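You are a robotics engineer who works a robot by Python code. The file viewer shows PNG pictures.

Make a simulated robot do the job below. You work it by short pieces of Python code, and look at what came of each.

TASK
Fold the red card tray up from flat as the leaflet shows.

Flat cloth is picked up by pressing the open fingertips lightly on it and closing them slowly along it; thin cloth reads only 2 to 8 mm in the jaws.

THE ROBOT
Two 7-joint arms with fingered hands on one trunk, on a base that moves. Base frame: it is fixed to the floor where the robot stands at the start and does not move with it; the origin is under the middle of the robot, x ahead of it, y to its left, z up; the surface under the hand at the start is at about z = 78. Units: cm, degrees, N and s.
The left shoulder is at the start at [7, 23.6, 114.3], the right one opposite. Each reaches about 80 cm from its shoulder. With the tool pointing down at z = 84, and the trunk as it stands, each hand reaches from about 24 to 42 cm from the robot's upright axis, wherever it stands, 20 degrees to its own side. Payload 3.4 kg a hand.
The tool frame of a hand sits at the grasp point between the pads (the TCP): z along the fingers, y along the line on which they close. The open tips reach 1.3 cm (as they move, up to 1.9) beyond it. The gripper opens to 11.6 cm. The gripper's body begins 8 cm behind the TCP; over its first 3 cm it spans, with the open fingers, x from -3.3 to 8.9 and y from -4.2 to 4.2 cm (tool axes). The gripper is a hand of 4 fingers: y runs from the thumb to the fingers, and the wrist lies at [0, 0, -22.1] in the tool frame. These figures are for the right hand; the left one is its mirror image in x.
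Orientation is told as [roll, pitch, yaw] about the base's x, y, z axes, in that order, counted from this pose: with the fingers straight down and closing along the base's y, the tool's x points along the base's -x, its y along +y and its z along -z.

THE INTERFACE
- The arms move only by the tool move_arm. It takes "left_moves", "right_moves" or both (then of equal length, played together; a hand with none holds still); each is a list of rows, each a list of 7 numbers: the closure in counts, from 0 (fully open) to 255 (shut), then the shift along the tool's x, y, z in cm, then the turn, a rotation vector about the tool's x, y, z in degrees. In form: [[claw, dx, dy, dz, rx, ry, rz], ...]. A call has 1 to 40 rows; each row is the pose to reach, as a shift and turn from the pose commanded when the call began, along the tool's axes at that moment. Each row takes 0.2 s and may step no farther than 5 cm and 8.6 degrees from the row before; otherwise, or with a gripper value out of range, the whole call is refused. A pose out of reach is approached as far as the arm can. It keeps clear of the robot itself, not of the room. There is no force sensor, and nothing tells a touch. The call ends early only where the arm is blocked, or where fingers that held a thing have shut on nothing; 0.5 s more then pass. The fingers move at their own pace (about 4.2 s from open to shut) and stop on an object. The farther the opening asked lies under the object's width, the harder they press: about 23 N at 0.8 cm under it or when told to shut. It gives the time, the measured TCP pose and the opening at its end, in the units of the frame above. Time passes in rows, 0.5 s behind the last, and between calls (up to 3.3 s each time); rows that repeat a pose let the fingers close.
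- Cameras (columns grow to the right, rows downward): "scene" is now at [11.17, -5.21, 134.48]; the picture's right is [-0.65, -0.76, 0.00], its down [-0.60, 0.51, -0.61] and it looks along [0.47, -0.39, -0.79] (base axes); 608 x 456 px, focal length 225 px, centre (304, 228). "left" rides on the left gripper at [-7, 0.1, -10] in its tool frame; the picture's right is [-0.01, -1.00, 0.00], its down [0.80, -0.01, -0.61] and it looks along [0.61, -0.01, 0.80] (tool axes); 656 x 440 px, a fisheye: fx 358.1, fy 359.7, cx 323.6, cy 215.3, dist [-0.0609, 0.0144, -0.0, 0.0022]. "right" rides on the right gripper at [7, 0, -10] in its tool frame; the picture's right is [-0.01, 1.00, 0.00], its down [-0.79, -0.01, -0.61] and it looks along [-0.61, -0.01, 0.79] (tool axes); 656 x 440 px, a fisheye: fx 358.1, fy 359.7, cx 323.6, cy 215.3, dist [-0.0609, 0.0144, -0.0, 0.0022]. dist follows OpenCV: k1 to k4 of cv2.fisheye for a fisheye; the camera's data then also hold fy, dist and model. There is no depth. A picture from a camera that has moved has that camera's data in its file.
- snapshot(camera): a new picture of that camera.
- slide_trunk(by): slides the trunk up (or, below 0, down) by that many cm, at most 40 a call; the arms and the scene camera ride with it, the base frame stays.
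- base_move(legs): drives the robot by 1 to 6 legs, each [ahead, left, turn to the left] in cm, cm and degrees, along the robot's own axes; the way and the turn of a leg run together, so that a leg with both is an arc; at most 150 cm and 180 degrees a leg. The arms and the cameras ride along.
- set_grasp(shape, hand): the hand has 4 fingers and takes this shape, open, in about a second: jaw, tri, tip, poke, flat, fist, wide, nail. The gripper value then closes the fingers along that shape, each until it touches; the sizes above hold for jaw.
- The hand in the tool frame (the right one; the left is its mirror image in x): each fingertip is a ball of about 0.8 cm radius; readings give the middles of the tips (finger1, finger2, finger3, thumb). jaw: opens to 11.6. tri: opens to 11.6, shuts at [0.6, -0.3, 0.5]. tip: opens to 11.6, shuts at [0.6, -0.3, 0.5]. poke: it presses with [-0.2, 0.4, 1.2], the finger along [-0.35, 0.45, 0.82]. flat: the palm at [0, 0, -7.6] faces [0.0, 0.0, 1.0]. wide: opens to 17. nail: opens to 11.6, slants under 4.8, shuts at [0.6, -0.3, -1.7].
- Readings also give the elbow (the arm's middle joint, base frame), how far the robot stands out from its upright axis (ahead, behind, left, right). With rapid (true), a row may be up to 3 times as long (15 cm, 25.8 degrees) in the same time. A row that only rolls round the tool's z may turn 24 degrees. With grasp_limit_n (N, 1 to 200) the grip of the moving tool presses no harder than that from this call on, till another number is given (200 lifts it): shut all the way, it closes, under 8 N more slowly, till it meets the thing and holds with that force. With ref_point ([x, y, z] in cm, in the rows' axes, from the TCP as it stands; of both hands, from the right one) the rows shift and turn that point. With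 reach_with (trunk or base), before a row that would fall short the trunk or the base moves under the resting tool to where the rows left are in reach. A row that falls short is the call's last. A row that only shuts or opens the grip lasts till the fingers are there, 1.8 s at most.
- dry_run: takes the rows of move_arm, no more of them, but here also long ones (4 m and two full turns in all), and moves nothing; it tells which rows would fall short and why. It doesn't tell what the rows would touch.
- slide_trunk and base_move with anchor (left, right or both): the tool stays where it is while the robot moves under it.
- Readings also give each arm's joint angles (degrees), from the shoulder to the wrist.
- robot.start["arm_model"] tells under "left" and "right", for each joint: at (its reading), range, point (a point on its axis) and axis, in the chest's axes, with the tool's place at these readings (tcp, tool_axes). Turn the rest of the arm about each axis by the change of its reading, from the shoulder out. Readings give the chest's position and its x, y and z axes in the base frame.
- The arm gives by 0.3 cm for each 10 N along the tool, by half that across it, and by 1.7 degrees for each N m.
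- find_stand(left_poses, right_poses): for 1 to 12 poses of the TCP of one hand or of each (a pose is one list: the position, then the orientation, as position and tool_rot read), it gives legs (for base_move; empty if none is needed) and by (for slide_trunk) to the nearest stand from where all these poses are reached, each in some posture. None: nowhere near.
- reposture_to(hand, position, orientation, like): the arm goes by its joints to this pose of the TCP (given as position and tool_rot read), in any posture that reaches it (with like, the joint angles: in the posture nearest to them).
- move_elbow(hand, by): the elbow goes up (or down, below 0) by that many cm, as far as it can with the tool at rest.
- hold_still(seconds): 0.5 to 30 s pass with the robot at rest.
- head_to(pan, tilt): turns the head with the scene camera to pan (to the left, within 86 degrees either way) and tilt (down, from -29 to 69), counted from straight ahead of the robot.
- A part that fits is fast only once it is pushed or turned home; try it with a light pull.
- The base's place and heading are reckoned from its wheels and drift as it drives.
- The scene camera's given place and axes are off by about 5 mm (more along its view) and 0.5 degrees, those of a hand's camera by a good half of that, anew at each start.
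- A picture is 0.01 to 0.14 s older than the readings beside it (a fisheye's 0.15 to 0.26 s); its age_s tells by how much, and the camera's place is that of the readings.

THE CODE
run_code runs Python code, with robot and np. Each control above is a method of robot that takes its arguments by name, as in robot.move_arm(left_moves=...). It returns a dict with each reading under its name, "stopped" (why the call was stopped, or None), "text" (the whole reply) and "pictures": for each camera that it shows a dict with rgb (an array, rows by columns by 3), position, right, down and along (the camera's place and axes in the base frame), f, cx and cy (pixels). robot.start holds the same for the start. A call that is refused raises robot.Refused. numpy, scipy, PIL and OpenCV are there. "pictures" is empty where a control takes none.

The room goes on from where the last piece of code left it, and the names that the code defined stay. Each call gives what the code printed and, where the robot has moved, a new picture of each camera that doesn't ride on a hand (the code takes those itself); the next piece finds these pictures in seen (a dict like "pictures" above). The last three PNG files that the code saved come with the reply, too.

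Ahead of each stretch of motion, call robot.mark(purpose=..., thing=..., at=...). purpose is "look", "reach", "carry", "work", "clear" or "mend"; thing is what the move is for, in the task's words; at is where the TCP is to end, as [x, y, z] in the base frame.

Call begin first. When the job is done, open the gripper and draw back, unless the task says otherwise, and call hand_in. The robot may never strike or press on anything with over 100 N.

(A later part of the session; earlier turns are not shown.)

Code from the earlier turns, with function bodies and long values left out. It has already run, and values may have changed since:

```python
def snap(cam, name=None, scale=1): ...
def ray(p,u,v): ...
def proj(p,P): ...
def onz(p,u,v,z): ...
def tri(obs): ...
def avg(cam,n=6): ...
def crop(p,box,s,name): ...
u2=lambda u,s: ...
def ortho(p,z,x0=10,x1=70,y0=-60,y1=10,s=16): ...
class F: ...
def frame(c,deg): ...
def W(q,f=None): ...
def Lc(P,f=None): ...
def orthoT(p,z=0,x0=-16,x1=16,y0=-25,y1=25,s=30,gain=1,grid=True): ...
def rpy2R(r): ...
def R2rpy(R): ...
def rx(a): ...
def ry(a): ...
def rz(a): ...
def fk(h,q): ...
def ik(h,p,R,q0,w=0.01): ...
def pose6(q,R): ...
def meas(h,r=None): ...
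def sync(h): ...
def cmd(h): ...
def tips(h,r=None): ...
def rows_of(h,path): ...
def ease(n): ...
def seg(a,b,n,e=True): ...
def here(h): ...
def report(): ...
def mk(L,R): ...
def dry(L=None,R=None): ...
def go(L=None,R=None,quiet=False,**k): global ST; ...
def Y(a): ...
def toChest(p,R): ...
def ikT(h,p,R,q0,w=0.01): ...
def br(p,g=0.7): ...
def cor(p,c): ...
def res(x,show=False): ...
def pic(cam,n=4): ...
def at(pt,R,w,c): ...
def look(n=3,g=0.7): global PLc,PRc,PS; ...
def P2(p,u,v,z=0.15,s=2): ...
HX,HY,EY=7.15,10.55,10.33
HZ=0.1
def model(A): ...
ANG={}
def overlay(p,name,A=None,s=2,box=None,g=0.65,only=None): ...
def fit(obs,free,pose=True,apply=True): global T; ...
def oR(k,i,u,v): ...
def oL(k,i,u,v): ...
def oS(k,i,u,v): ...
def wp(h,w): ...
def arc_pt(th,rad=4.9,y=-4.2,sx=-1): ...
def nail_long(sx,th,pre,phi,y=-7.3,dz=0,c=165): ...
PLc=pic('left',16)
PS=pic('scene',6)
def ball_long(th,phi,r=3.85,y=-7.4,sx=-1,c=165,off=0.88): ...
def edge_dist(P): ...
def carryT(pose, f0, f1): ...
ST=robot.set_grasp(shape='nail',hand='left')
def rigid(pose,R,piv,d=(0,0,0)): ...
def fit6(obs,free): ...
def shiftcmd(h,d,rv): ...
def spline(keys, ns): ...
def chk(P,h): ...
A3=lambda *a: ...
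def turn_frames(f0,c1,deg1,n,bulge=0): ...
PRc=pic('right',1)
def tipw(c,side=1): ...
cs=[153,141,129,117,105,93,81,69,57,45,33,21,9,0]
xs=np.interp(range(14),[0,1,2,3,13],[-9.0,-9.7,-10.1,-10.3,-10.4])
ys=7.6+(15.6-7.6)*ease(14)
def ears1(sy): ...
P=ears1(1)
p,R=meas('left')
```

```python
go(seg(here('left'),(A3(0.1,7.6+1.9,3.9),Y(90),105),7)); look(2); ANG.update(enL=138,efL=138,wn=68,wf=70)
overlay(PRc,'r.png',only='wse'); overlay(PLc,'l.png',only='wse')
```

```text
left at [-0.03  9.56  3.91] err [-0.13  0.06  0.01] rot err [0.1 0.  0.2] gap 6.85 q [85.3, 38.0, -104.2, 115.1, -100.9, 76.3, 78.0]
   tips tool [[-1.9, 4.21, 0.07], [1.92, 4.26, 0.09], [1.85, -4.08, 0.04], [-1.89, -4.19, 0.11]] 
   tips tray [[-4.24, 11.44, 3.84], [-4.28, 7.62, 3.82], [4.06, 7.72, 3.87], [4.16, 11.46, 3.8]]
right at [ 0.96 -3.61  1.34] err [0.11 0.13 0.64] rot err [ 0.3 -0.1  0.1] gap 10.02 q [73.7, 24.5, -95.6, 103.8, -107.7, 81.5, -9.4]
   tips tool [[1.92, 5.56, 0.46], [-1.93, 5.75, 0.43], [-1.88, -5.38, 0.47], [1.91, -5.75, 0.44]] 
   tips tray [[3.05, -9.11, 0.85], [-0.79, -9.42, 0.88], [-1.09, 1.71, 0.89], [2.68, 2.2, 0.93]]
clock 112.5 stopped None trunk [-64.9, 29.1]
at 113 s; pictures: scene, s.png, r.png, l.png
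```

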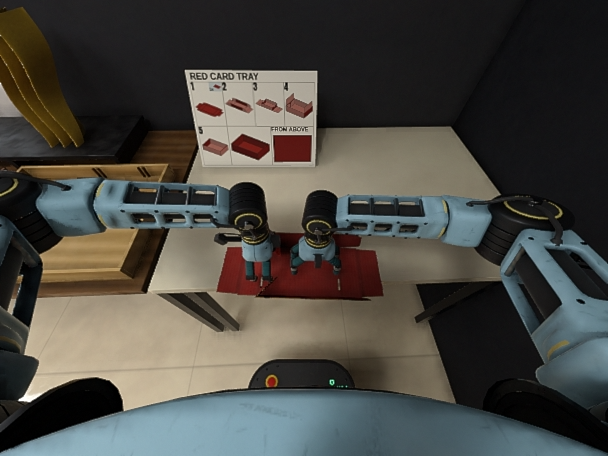

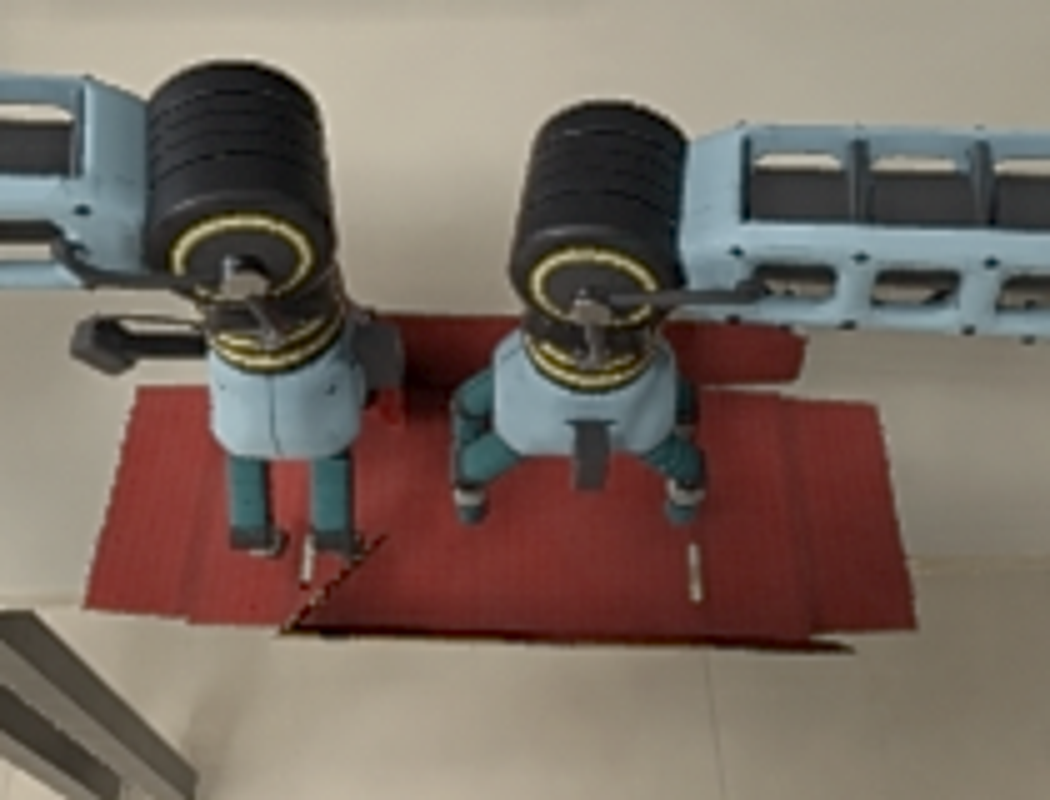

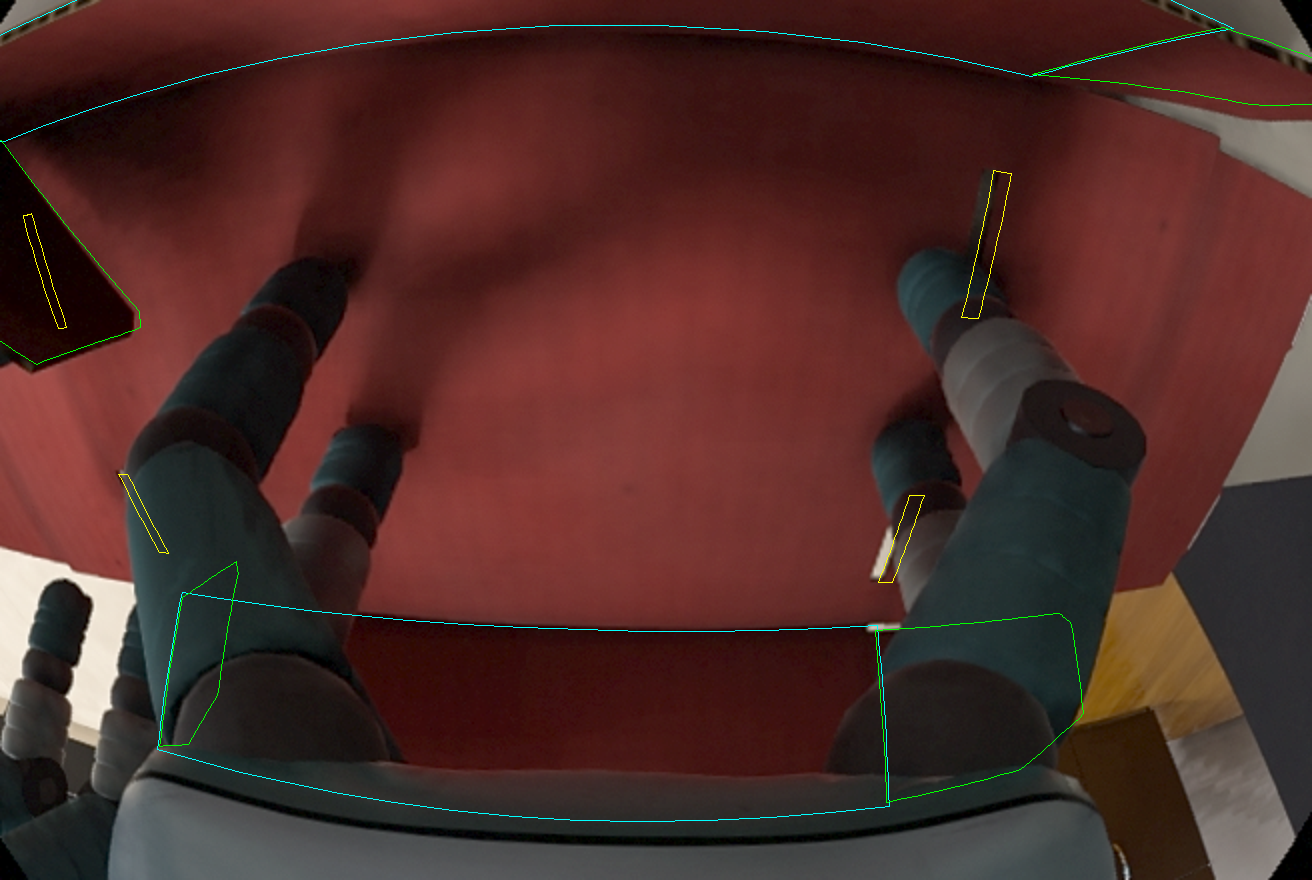

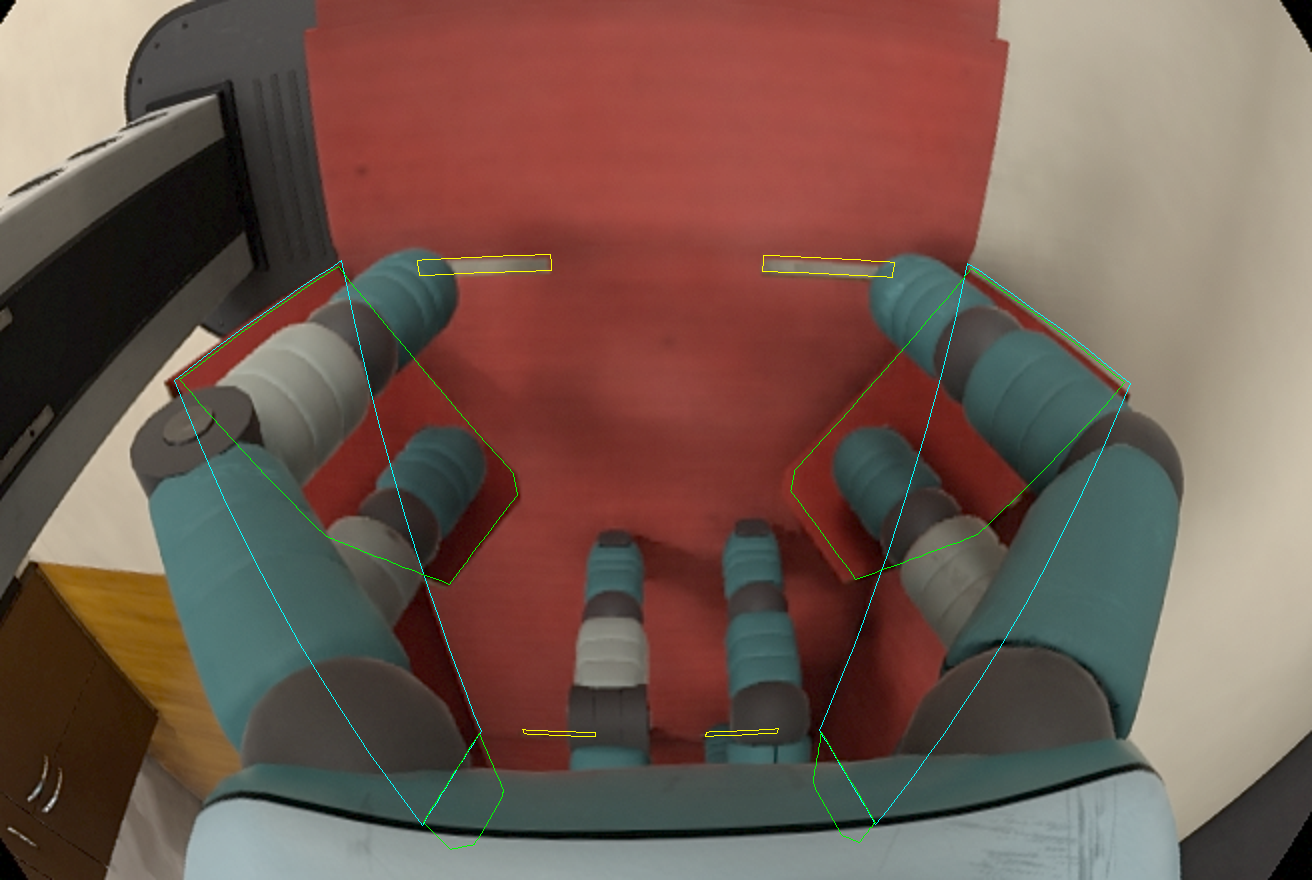

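```python
def tipw(c,side=1):
    return A3(0,side*np.interp(c,[0,105,150,165,255],[6.6,4.2,3.05,2.65,0.6]),np.interp(c,[0,80,105,150,255],[.48,.42,.08,-1.45,-1.85]))
HPL=(A3(1.4,4.5,0.8),Y(0),75)
robot.mark(purpose='reach',thing='floor and right ears of the red card tray',at=[float(v) for v in W([-3.9,-15.6,3.8])])
PL=spline([here('left'),(A3(0,15.0,4.6),Y(90),105),(A3(0.2,14.6,8.0),Y(74),105),(A3(1.1,6.6,7.9),Y(18),75),(A3(1.4,4.5,4.2),Y(0),75),HPL],[6,4,8,4,4])
PR=[here('right')]*5+spline([here('right'),(A3(0.6,-4.6,6.6),Y(170),35),(A3(-3.5,-13.5,7.6),Y(106),0),(A3(-4.0,-15.6,3.8),Y(90),0)],[4,10,6])
chk(PL,'left');chk(PR,'right'); go(PL,PR); look(2); ANG.update(enL=71,efL=68,wn=74,wf=78,enR=-3)
overlay(PRc,'r.png',only='wse'); overlay(PLc,'l.png',only='wse'); overlay(PS,'s.png',s=5,box=(200,170,410,330))
```

```text
left 26 max step 1.31 7.9
right 25 max step 1.86 7.8
left at [1.52 4.45 1.46] err [ 0.12 -0.05  0.66] rot err [-0.1 -0.1 -0.2] gap 8.21 q [84.6, 25.8, -106.8, 104.5, -100.0, 72.8, -10.2]
   tips tool [[-1.95, 5.02, 0.45], [1.88, 5.01, 0.48], [1.96, -4.9, 0.5], [-1.96, -4.88, 0.49]] 
   tips tray [[3.48, 9.46, 1.0], [-0.35, 9.46, 0.97], [-0.46, -0.45, 0.97], [3.46, -0.44, 0.98]]
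right at [ -4.13 -15.49   3.85] err [-0.13  0.11  0.05] rot err [ 0.  -0.1  0.4] gap 11.49 q [68.9, 52.7, -89.9, 128.7, -110.6, 85.1, 77.6]
   tips tool [[1.89, 6.62, 0.42], [-1.89, 6.58, 0.46], [-1.85, -6.56, 0.44], [1.94, -6.62, 0.43]] 
   tips tray [[-10.74, -17.43, 3.42], [-10.72, -13.65, 3.38], [2.42, -13.59, 3.42], [2.5, -17.38, 3.43]]
clock 118.9 stopped None trunk [-64.9, 29.1]
at 119 s; pictures: scene, r.png, l.png, s.png
```

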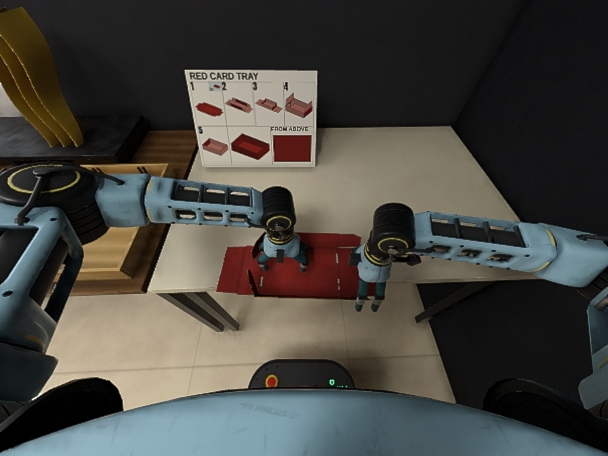

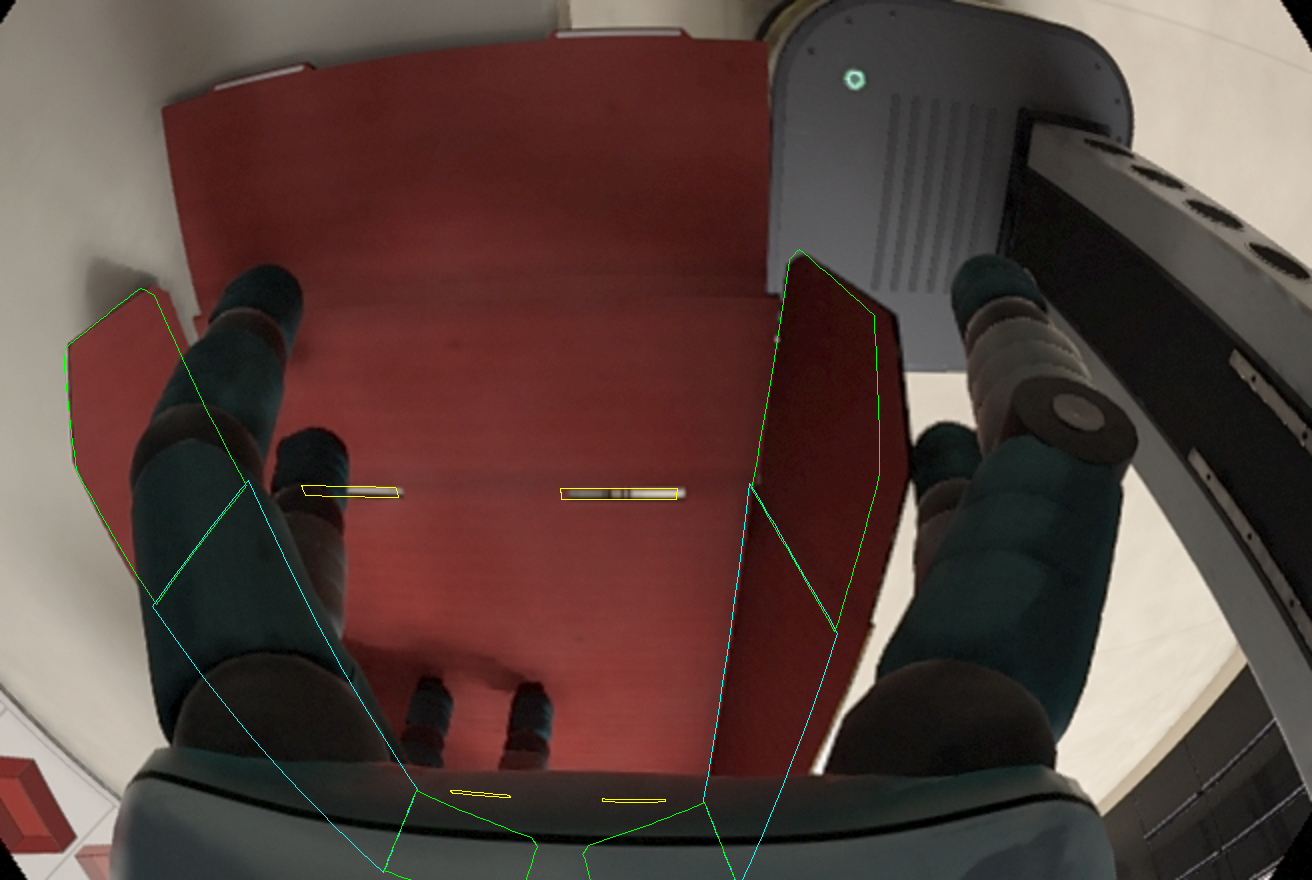

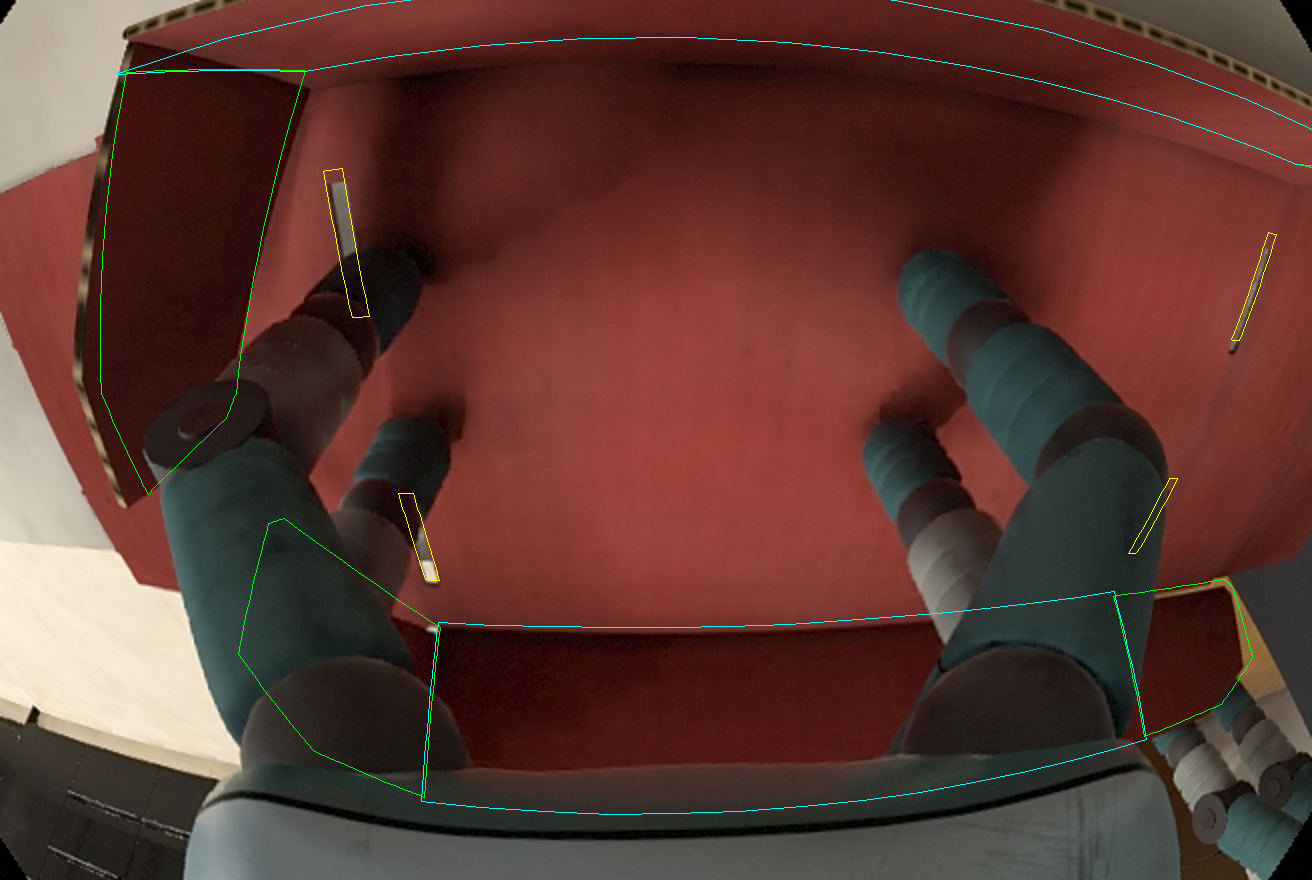

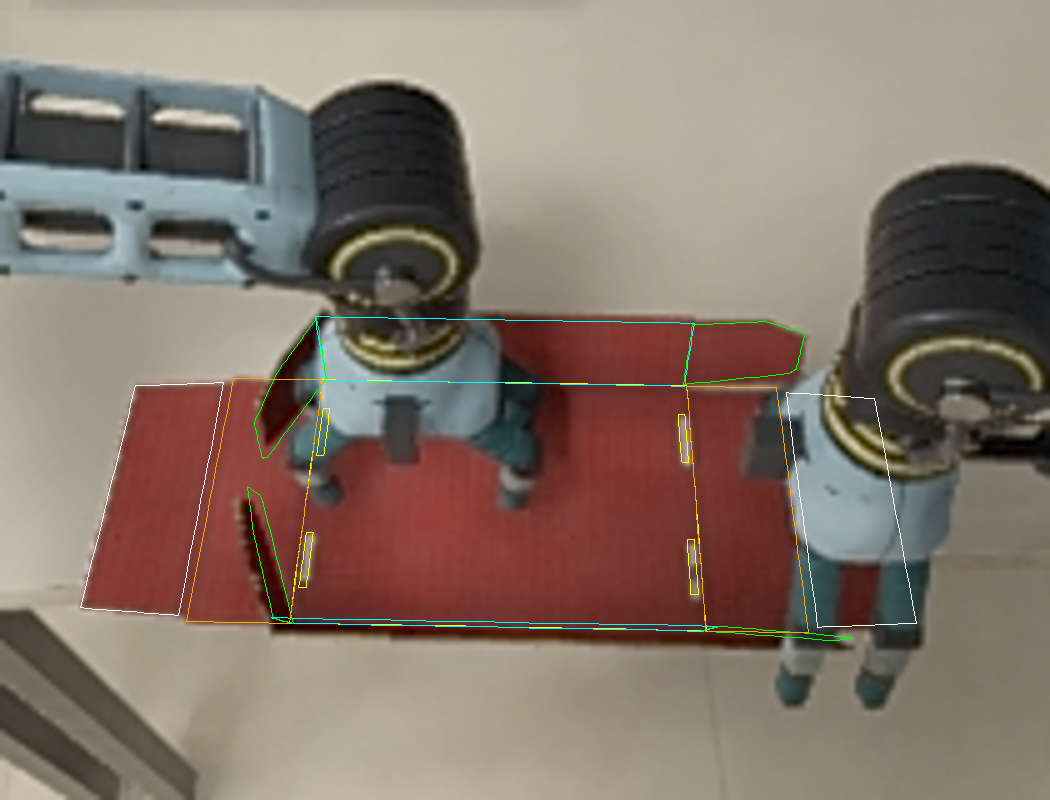

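```python
fit([oR('snR','c',623,494),oR('iR',1,163,108),oR('iR',2,767,42),oR('wn',2,873,623),oR('enR',3,895,317),oR('enR',4,912,470),oR('efR',3,68,346),oR('efR',4,73,466),oL('wf',1,126,35),oL('wf',(1,2),1200,42),oL('sfL',2,329,182),oL('efL',3,124,505),oS('enL',3,238,500),oS('iL',1,136,389),oS('iL',2,84,608)],['wn','wf','enR','efR','efL','enL'])
robot.mark(purpose='work',thing='right ears of the red card tray',at=[float(v) for v in W([0,-9.4,3.9])])
P=ears1(-1); P=[(p+[0.25 if 4<=i<=11 else 0,0,0],R,c) for i,(p,R,c) in enumerate(P)]; chk(P,'right')
go(None,P); look(2); ANG.update(enR=87,efR=87)
overlay(PRc,'r.png',only='wse'); overlay(PLc,'l.png',only='wse')
```

```text
pose [-0.22  0.03 -0.07] {'wn': 66.3, 'wf': 70.2, 'enR': -0.9, 'efR': -7.9, 'efL': 69.4, 'enL': 69.5} res [ 2.4  0.5  0.1  0.  -0.1 -0.5  0.1  0.1 -0.  -1.  -0.5 -1.  -0.3 -0.5
  0.9 -0.9 -3.5 -0.7 -0.8 -2.3 -0.1  0.  -0.1 -0.1 -0.2 -0.3 -0.1 -1.
  0.7]
right 18 max step 1.76 5.5
left at [1.73 4.46 1.45] err [ 0.12 -0.02  0.65] rot err [-0.2 -0.1 -0.2] gap 8.17 q [84.6, 26.0, -106.8, 104.7, -100.2, 72.6, -10.2]
   tips tool [[-1.9, 4.88, 0.37], [1.95, 4.93, 0.43], [1.96, -4.9, 0.5], [-1.69, -4.92, 0.5]] 
   tips tray [[3.64, 9.33, 1.07], [-0.21, 9.39, 1.0], [-0.24, -0.44, 0.96], [3.41, -0.47, 0.97]]
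right at [ -0.03 -13.71   3.4 ] err [-0.03  0.09  0.02] rot err [ 0.  -0.1  0.3] gap 7.03 q [70.1, 45.9, -89.2, 118.9, -108.8, 84.9, 74.5]
   tips tool [[1.86, 1.79, 0.19], [-1.89, 1.95, 0.19], [-1.95, -1.91, 0.16], [1.89, -2.7, 0.34]] 
   tips tray [[-1.81, -15.57, 3.21], [-1.99, -11.82, 3.21], [1.87, -11.75, 3.24], [2.68, -15.58, 3.06]]
clock 123.1 stopped None trunk [-64.9, 29.1]
at 123 s; pictures: scene, s.png, r.png, l.png
```

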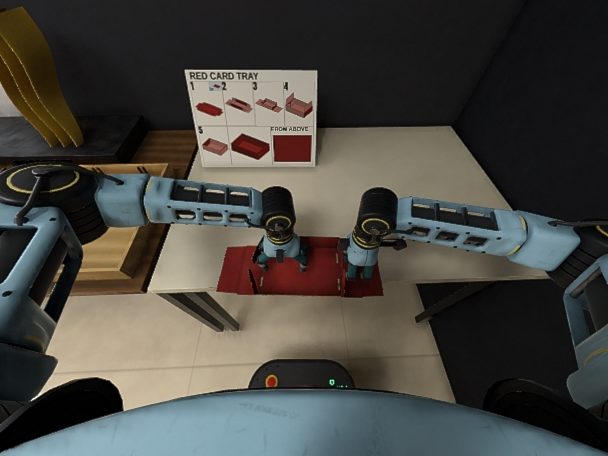

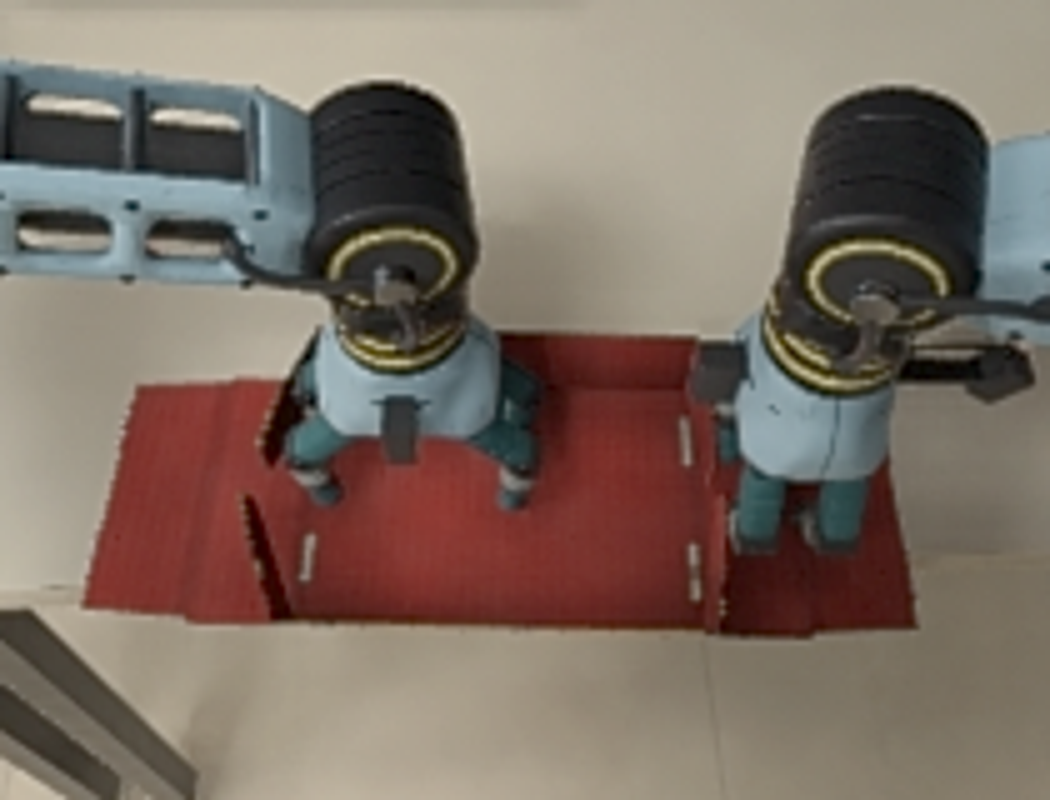

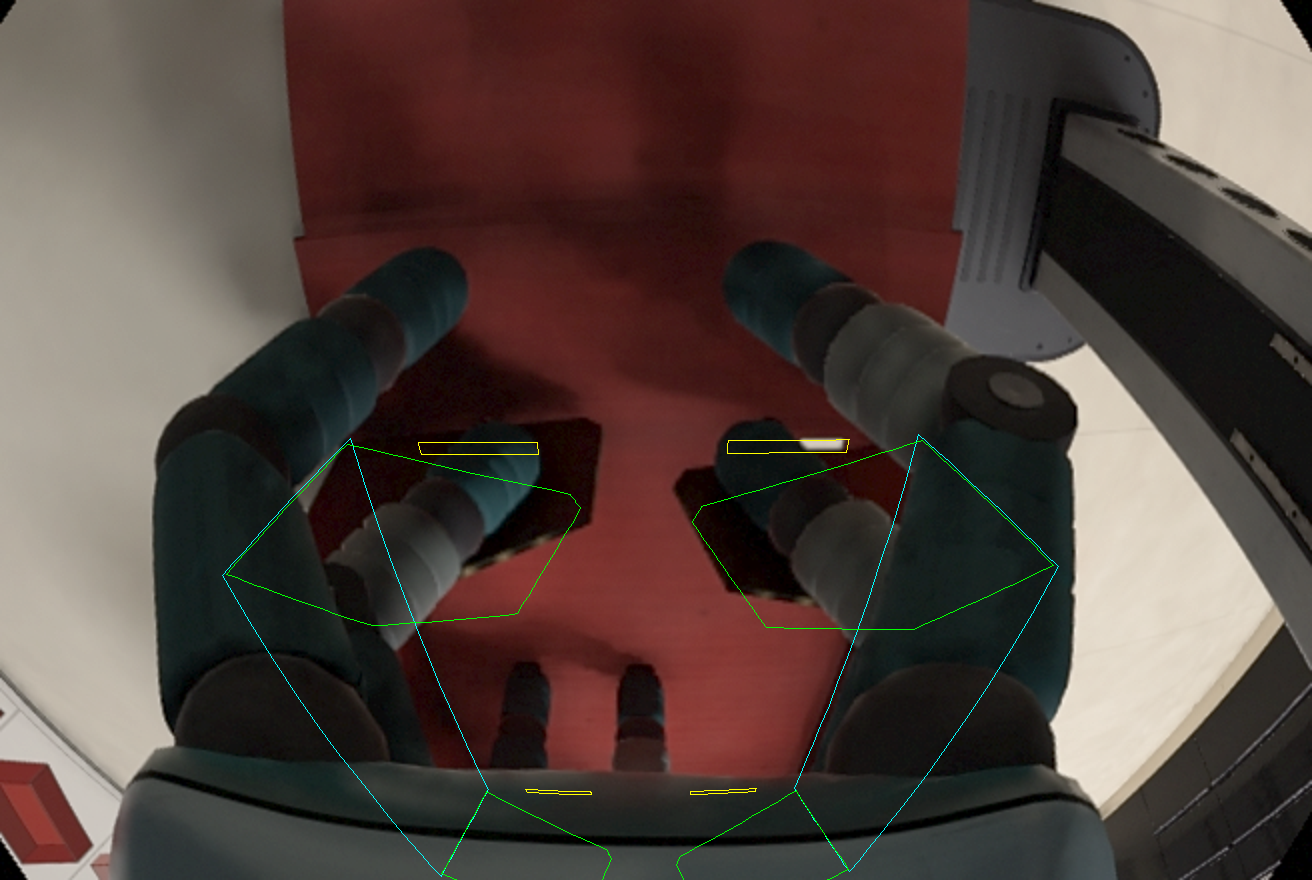

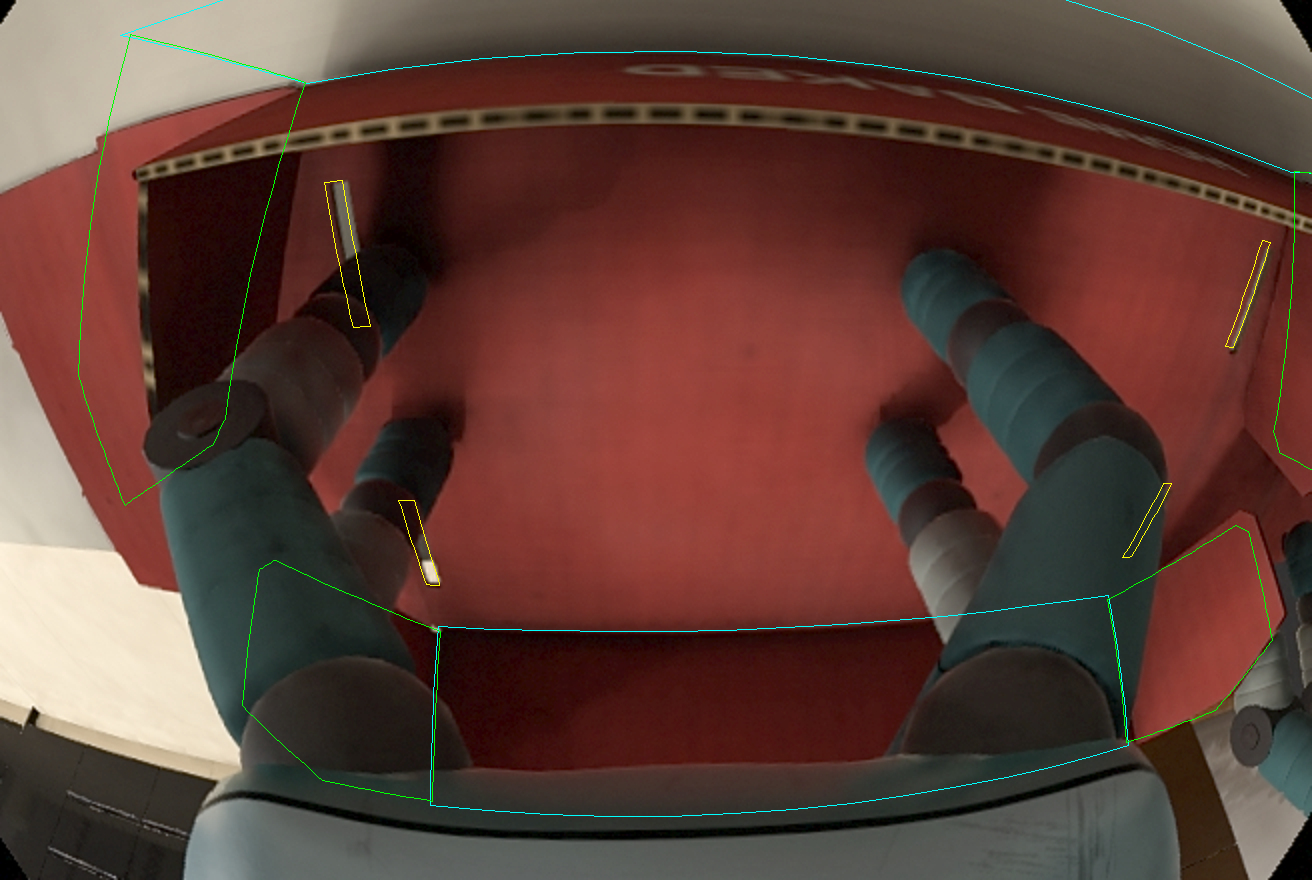

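```python
P=[(p,R,88) for p,R,_ in seg(here('right'),(A3(0.05,-10.6-1.9,3.9),Y(90),88),5)]
go(None,P)
tp=np.array(ST['right_fingertips'])
if 3.9<abs(tp[1,1])<5 and 3.9<abs(tp[2,1])<5:
    go(None,seg(here('right'),(A3(0.05,-7.85-1.9,4.1),Y(90),88),5))
look(2); ANG.update(enR=138,efR=138)
overlay(PRc,'r.png',only='wse'); overlay(PLc,'l.png',only='wse')
```

```text
left at [1.73 4.44 1.48] err [ 0.12 -0.03  0.68] rot err [-0.1  0.  -0.2] gap 8.21 q [84.6, 25.9, -106.8, 104.6, -100.0, 72.8, -10.3]
   tips tool [[-1.88, 4.95, 0.5], [1.95, 4.81, 0.47], [1.96, -4.9, 0.5], [-1.97, -4.9, 0.52]] 
   tips tray [[3.62, 9.39, 0.97], [-0.21, 9.26, 1.0], [-0.24, -0.45, 0.99], [3.69, -0.46, 0.97]]
right at [ -0.05 -12.36   3.82] err [-0.1   0.14 -0.08] rot err [ 0.1 -0.1  0.3] gap 7.77 q [70.5, 43.5, -88.7, 118.2, -108.4, 86.0, 76.0]
   tips tool [[1.89, 4.56, 0.49], [-2.0, 4.75, 0.3], [-1.89, -4.86, 0.43], [1.88, -4.59, 0.51]] 
   tips tray [[-4.6, -14.27, 3.32], [-4.81, -10.39, 3.52], [4.8, -10.45, 3.4], [4.55, -14.22, 3.31]]
clock 124.8 stopped None trunk [-64.9, 29.1]
left at [1.73 4.46 1.48] err [ 0.12 -0.02  0.68] rot err [ 0.1  0.2 -0.1] gap 8.11 q [84.7, 25.8, -106.8, 104.5, -99.9, 72.9, -10.3]
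   tips tool [[-1.88, 4.95, 0.5], [1.95, 4.81, 0.47], [1.96, -4.9, 0.5], [-1.91, -4.86, 0.34]] 
   tips tray [[3.61, 9.41, 0.98], [-0.22, 9.27, 1.03], [-0.23, -0.44, 0.98], [3.64, -0.4, 1.12]]
right at [-0.02 -9.62  4.21] err [-0.07  0.13  0.11] rot err [ 0.  -0.1  0.3] gap 7.66 q [70.7, 37.9, -88.4, 115.8, -108.3, 87.3, 78.9]
   tips tool [[1.89, 4.56, 0.49], [-1.91, 4.62, 0.47], [-1.94, -4.53, 0.43], [1.88, -4.59, 0.51]] 
   tips tray [[-4.57, -11.53, 3.71], [-4.65, -7.73, 3.73], [4.5, -7.66, 3.79], [4.58, -11.48, 3.71]]
clock 126.4 stopped None trunk [-64.9, 29.1]
at 126 s; pictures: scene, s.png, r.png, l.png
```

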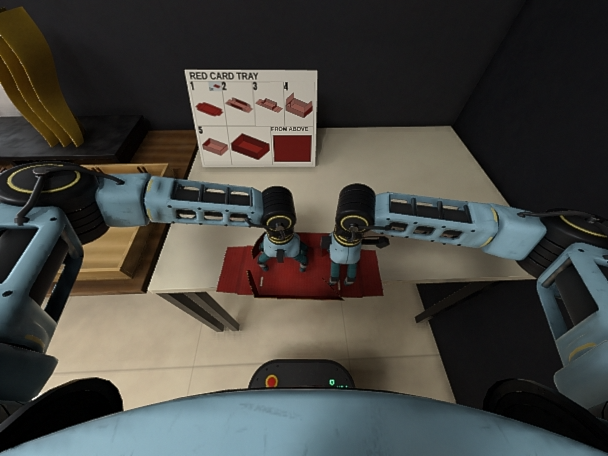

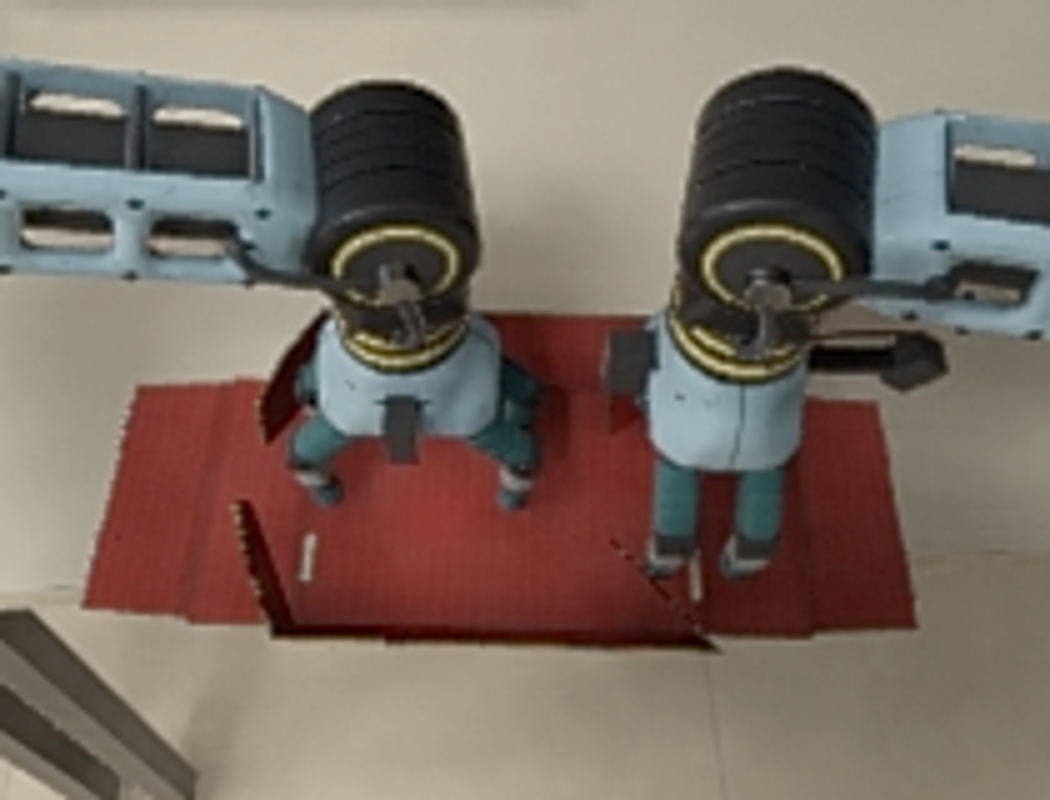

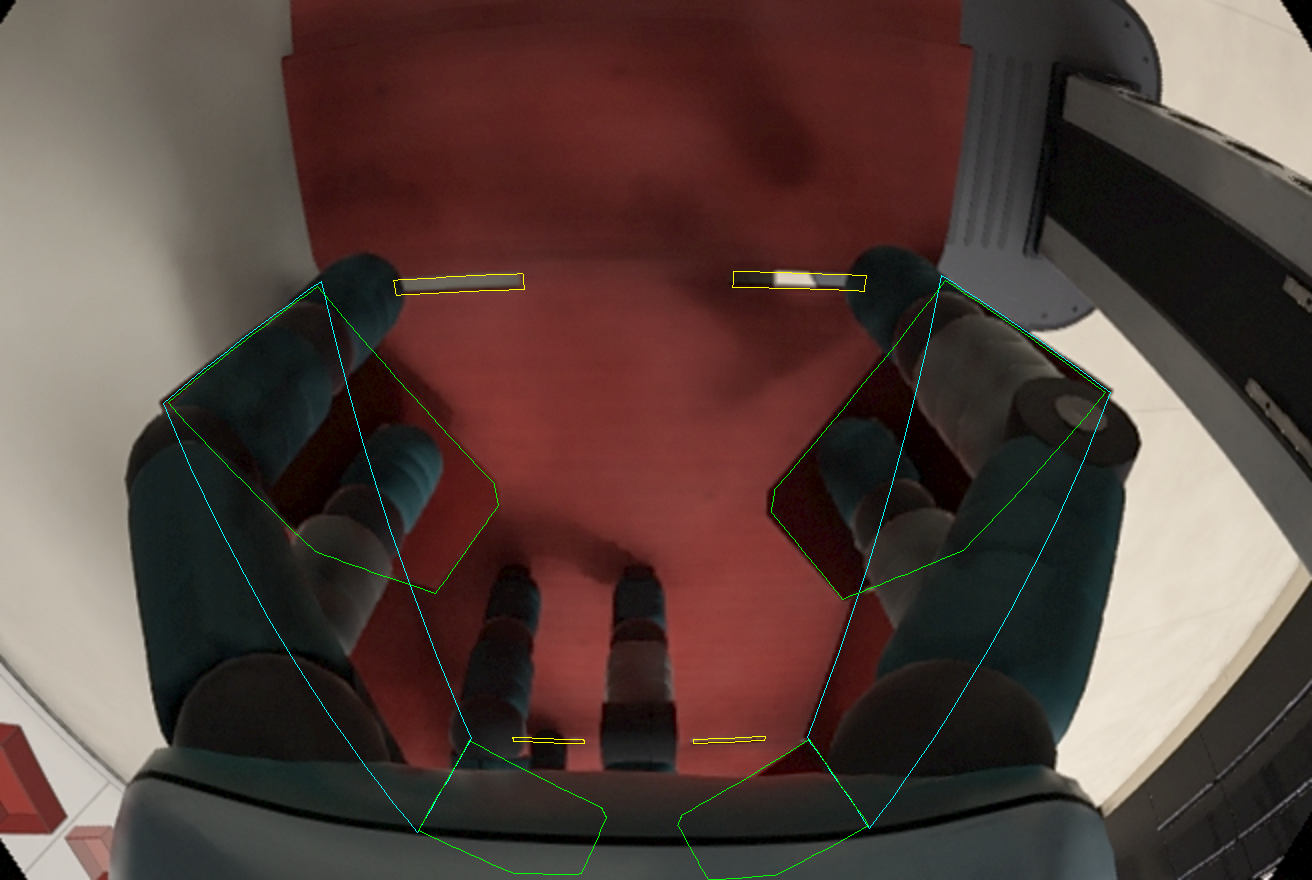

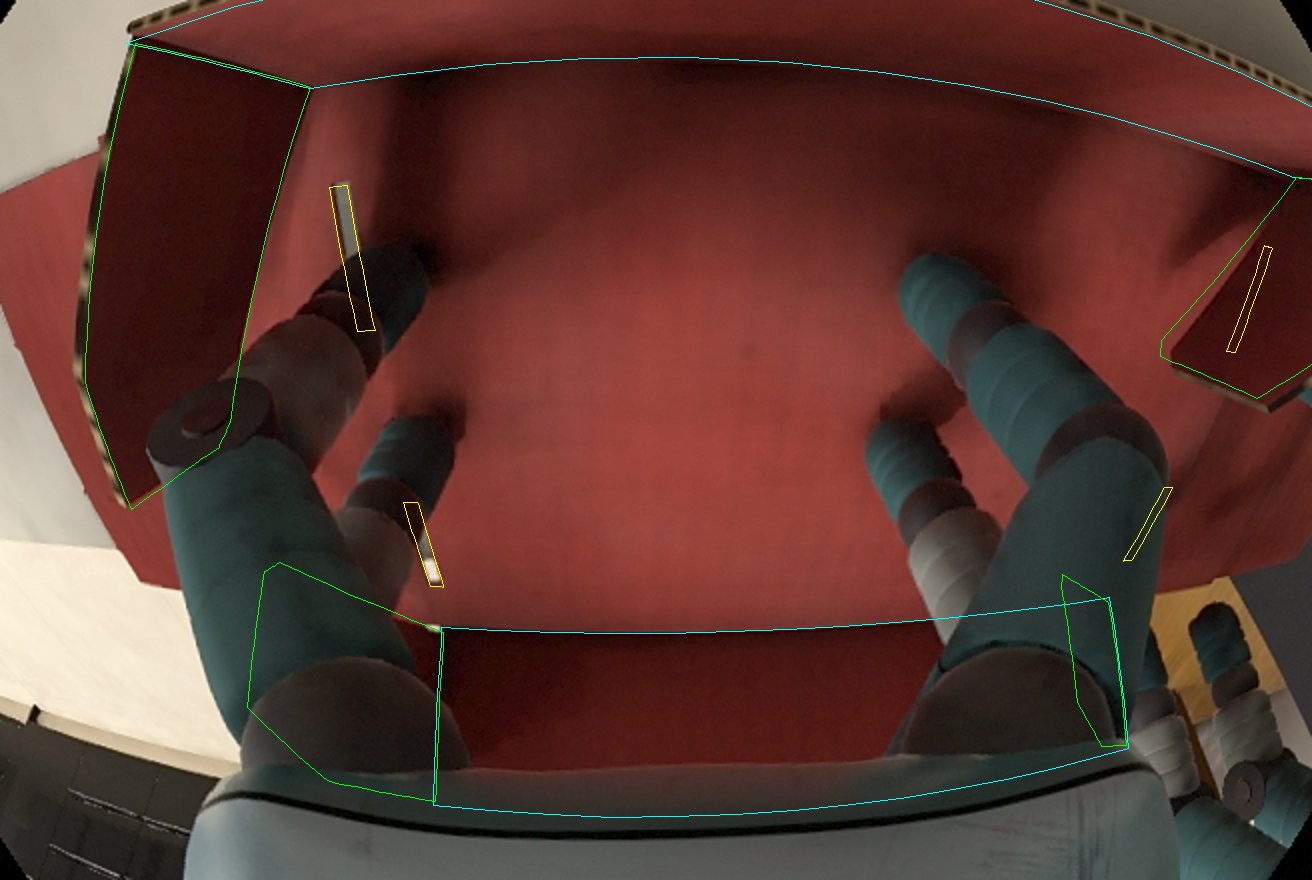

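```python
wO=A3(0,2.65,-1.52)
def endpose(sy,s,z,psi,X=0,c=165,w=None):
    return at([X,sy*(HY+s),z],rx(-sy*psi)@Y(180 if sy<0 else 0),wO if w is None else w,c)
def dv(t): return A3(np.cos(np.radians(t)),np.sin(np.radians(t)))
def on_inner(a,i,d,off=0.88): return A3(0,HZ)+5.2*dv(a)+0.5*dv(a+i/2)+d*dv(a+i)+off*dv(a+i-90)
def on_outer(a,r,off=0.88): return A3(0,HZ)+r*dv(a)+off*dv(a-90)
print('edge X at ends',[round(float(-edge_dist(W([0,y,0]))),2) for y in(-20,20)])
e0=endpose(-1,12.5,1.6,30,X=-6.6)
robot.mark(purpose='reach',thing='right end wall of the red card tray',at=[float(v) for v in W(e0[0])])
P=spline([here('right'),(A3(0,-15.9,3.9),Y(90),88),(A3(-2.5,-19.6,3.9),rx(10)@Y(125),165),e0],[6,6,10]); chk(P,'right')
dry(None,P); go(None,P); look(2); ANG.update(enR=69,efR=69)
overlay(PRc,'r.png'); overlay(PS,'s.png',s=5,box=(200,170,410,330))
```

```text
edge X at ends [-2.7, -4.81]
right 22 max step 1.27 7.9
every row is in reach
right fingertips at the last pose, as now bent (base frame): [[19.1, -44.0, 76.9], [15.6, -42.5, 76.9], [18.6, -35.2, 81.4], [22.1, -36.6, 81.4]]
left at [1.7  4.33 1.45] err [ 0.09 -0.15  0.65] rot err [-0.1  0.1 -0.2] gap 8.25 q [84.6, 25.8, -106.7, 104.3, -99.7, 72.7, -10.4]
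   tips tool [[-1.88, 4.95, 0.5], [1.95, 4.81, 0.47], [1.89, -4.85, 0.5], [-1.94, -4.88, 0.49]] 
   tips tray [[3.59, 9.27, 0.94], [-0.24, 9.14, 0.98], [-0.2, -0.52, 0.96], [3.63, -0.56, 0.97]]
right at [ -6.59 -19.98   1.53] err [ 0.01  0.02 -0.08] rot err [-0.2 -0.2 -0. ] gap 4.1 q [59.7, 83.8, -92.4, 131.0, -91.0, 46.2, -50.3]
   tips tool [[1.89, 2.61, -1.52], [-1.91, 2.66, -1.61], [-1.85, -2.6, -1.61], [1.87, -2.64, -1.51]] 
   tips tray [[-4.7, -23.0, 1.56], [-8.5, -23.09, 1.6], [-8.45, -18.52, 4.21], [-4.73, -18.44, 4.16]]
clock 131.3 stopped None trunk [-64.9, 29.1]
at 131 s; pictures: scene, l.png, r.png, s.png
```

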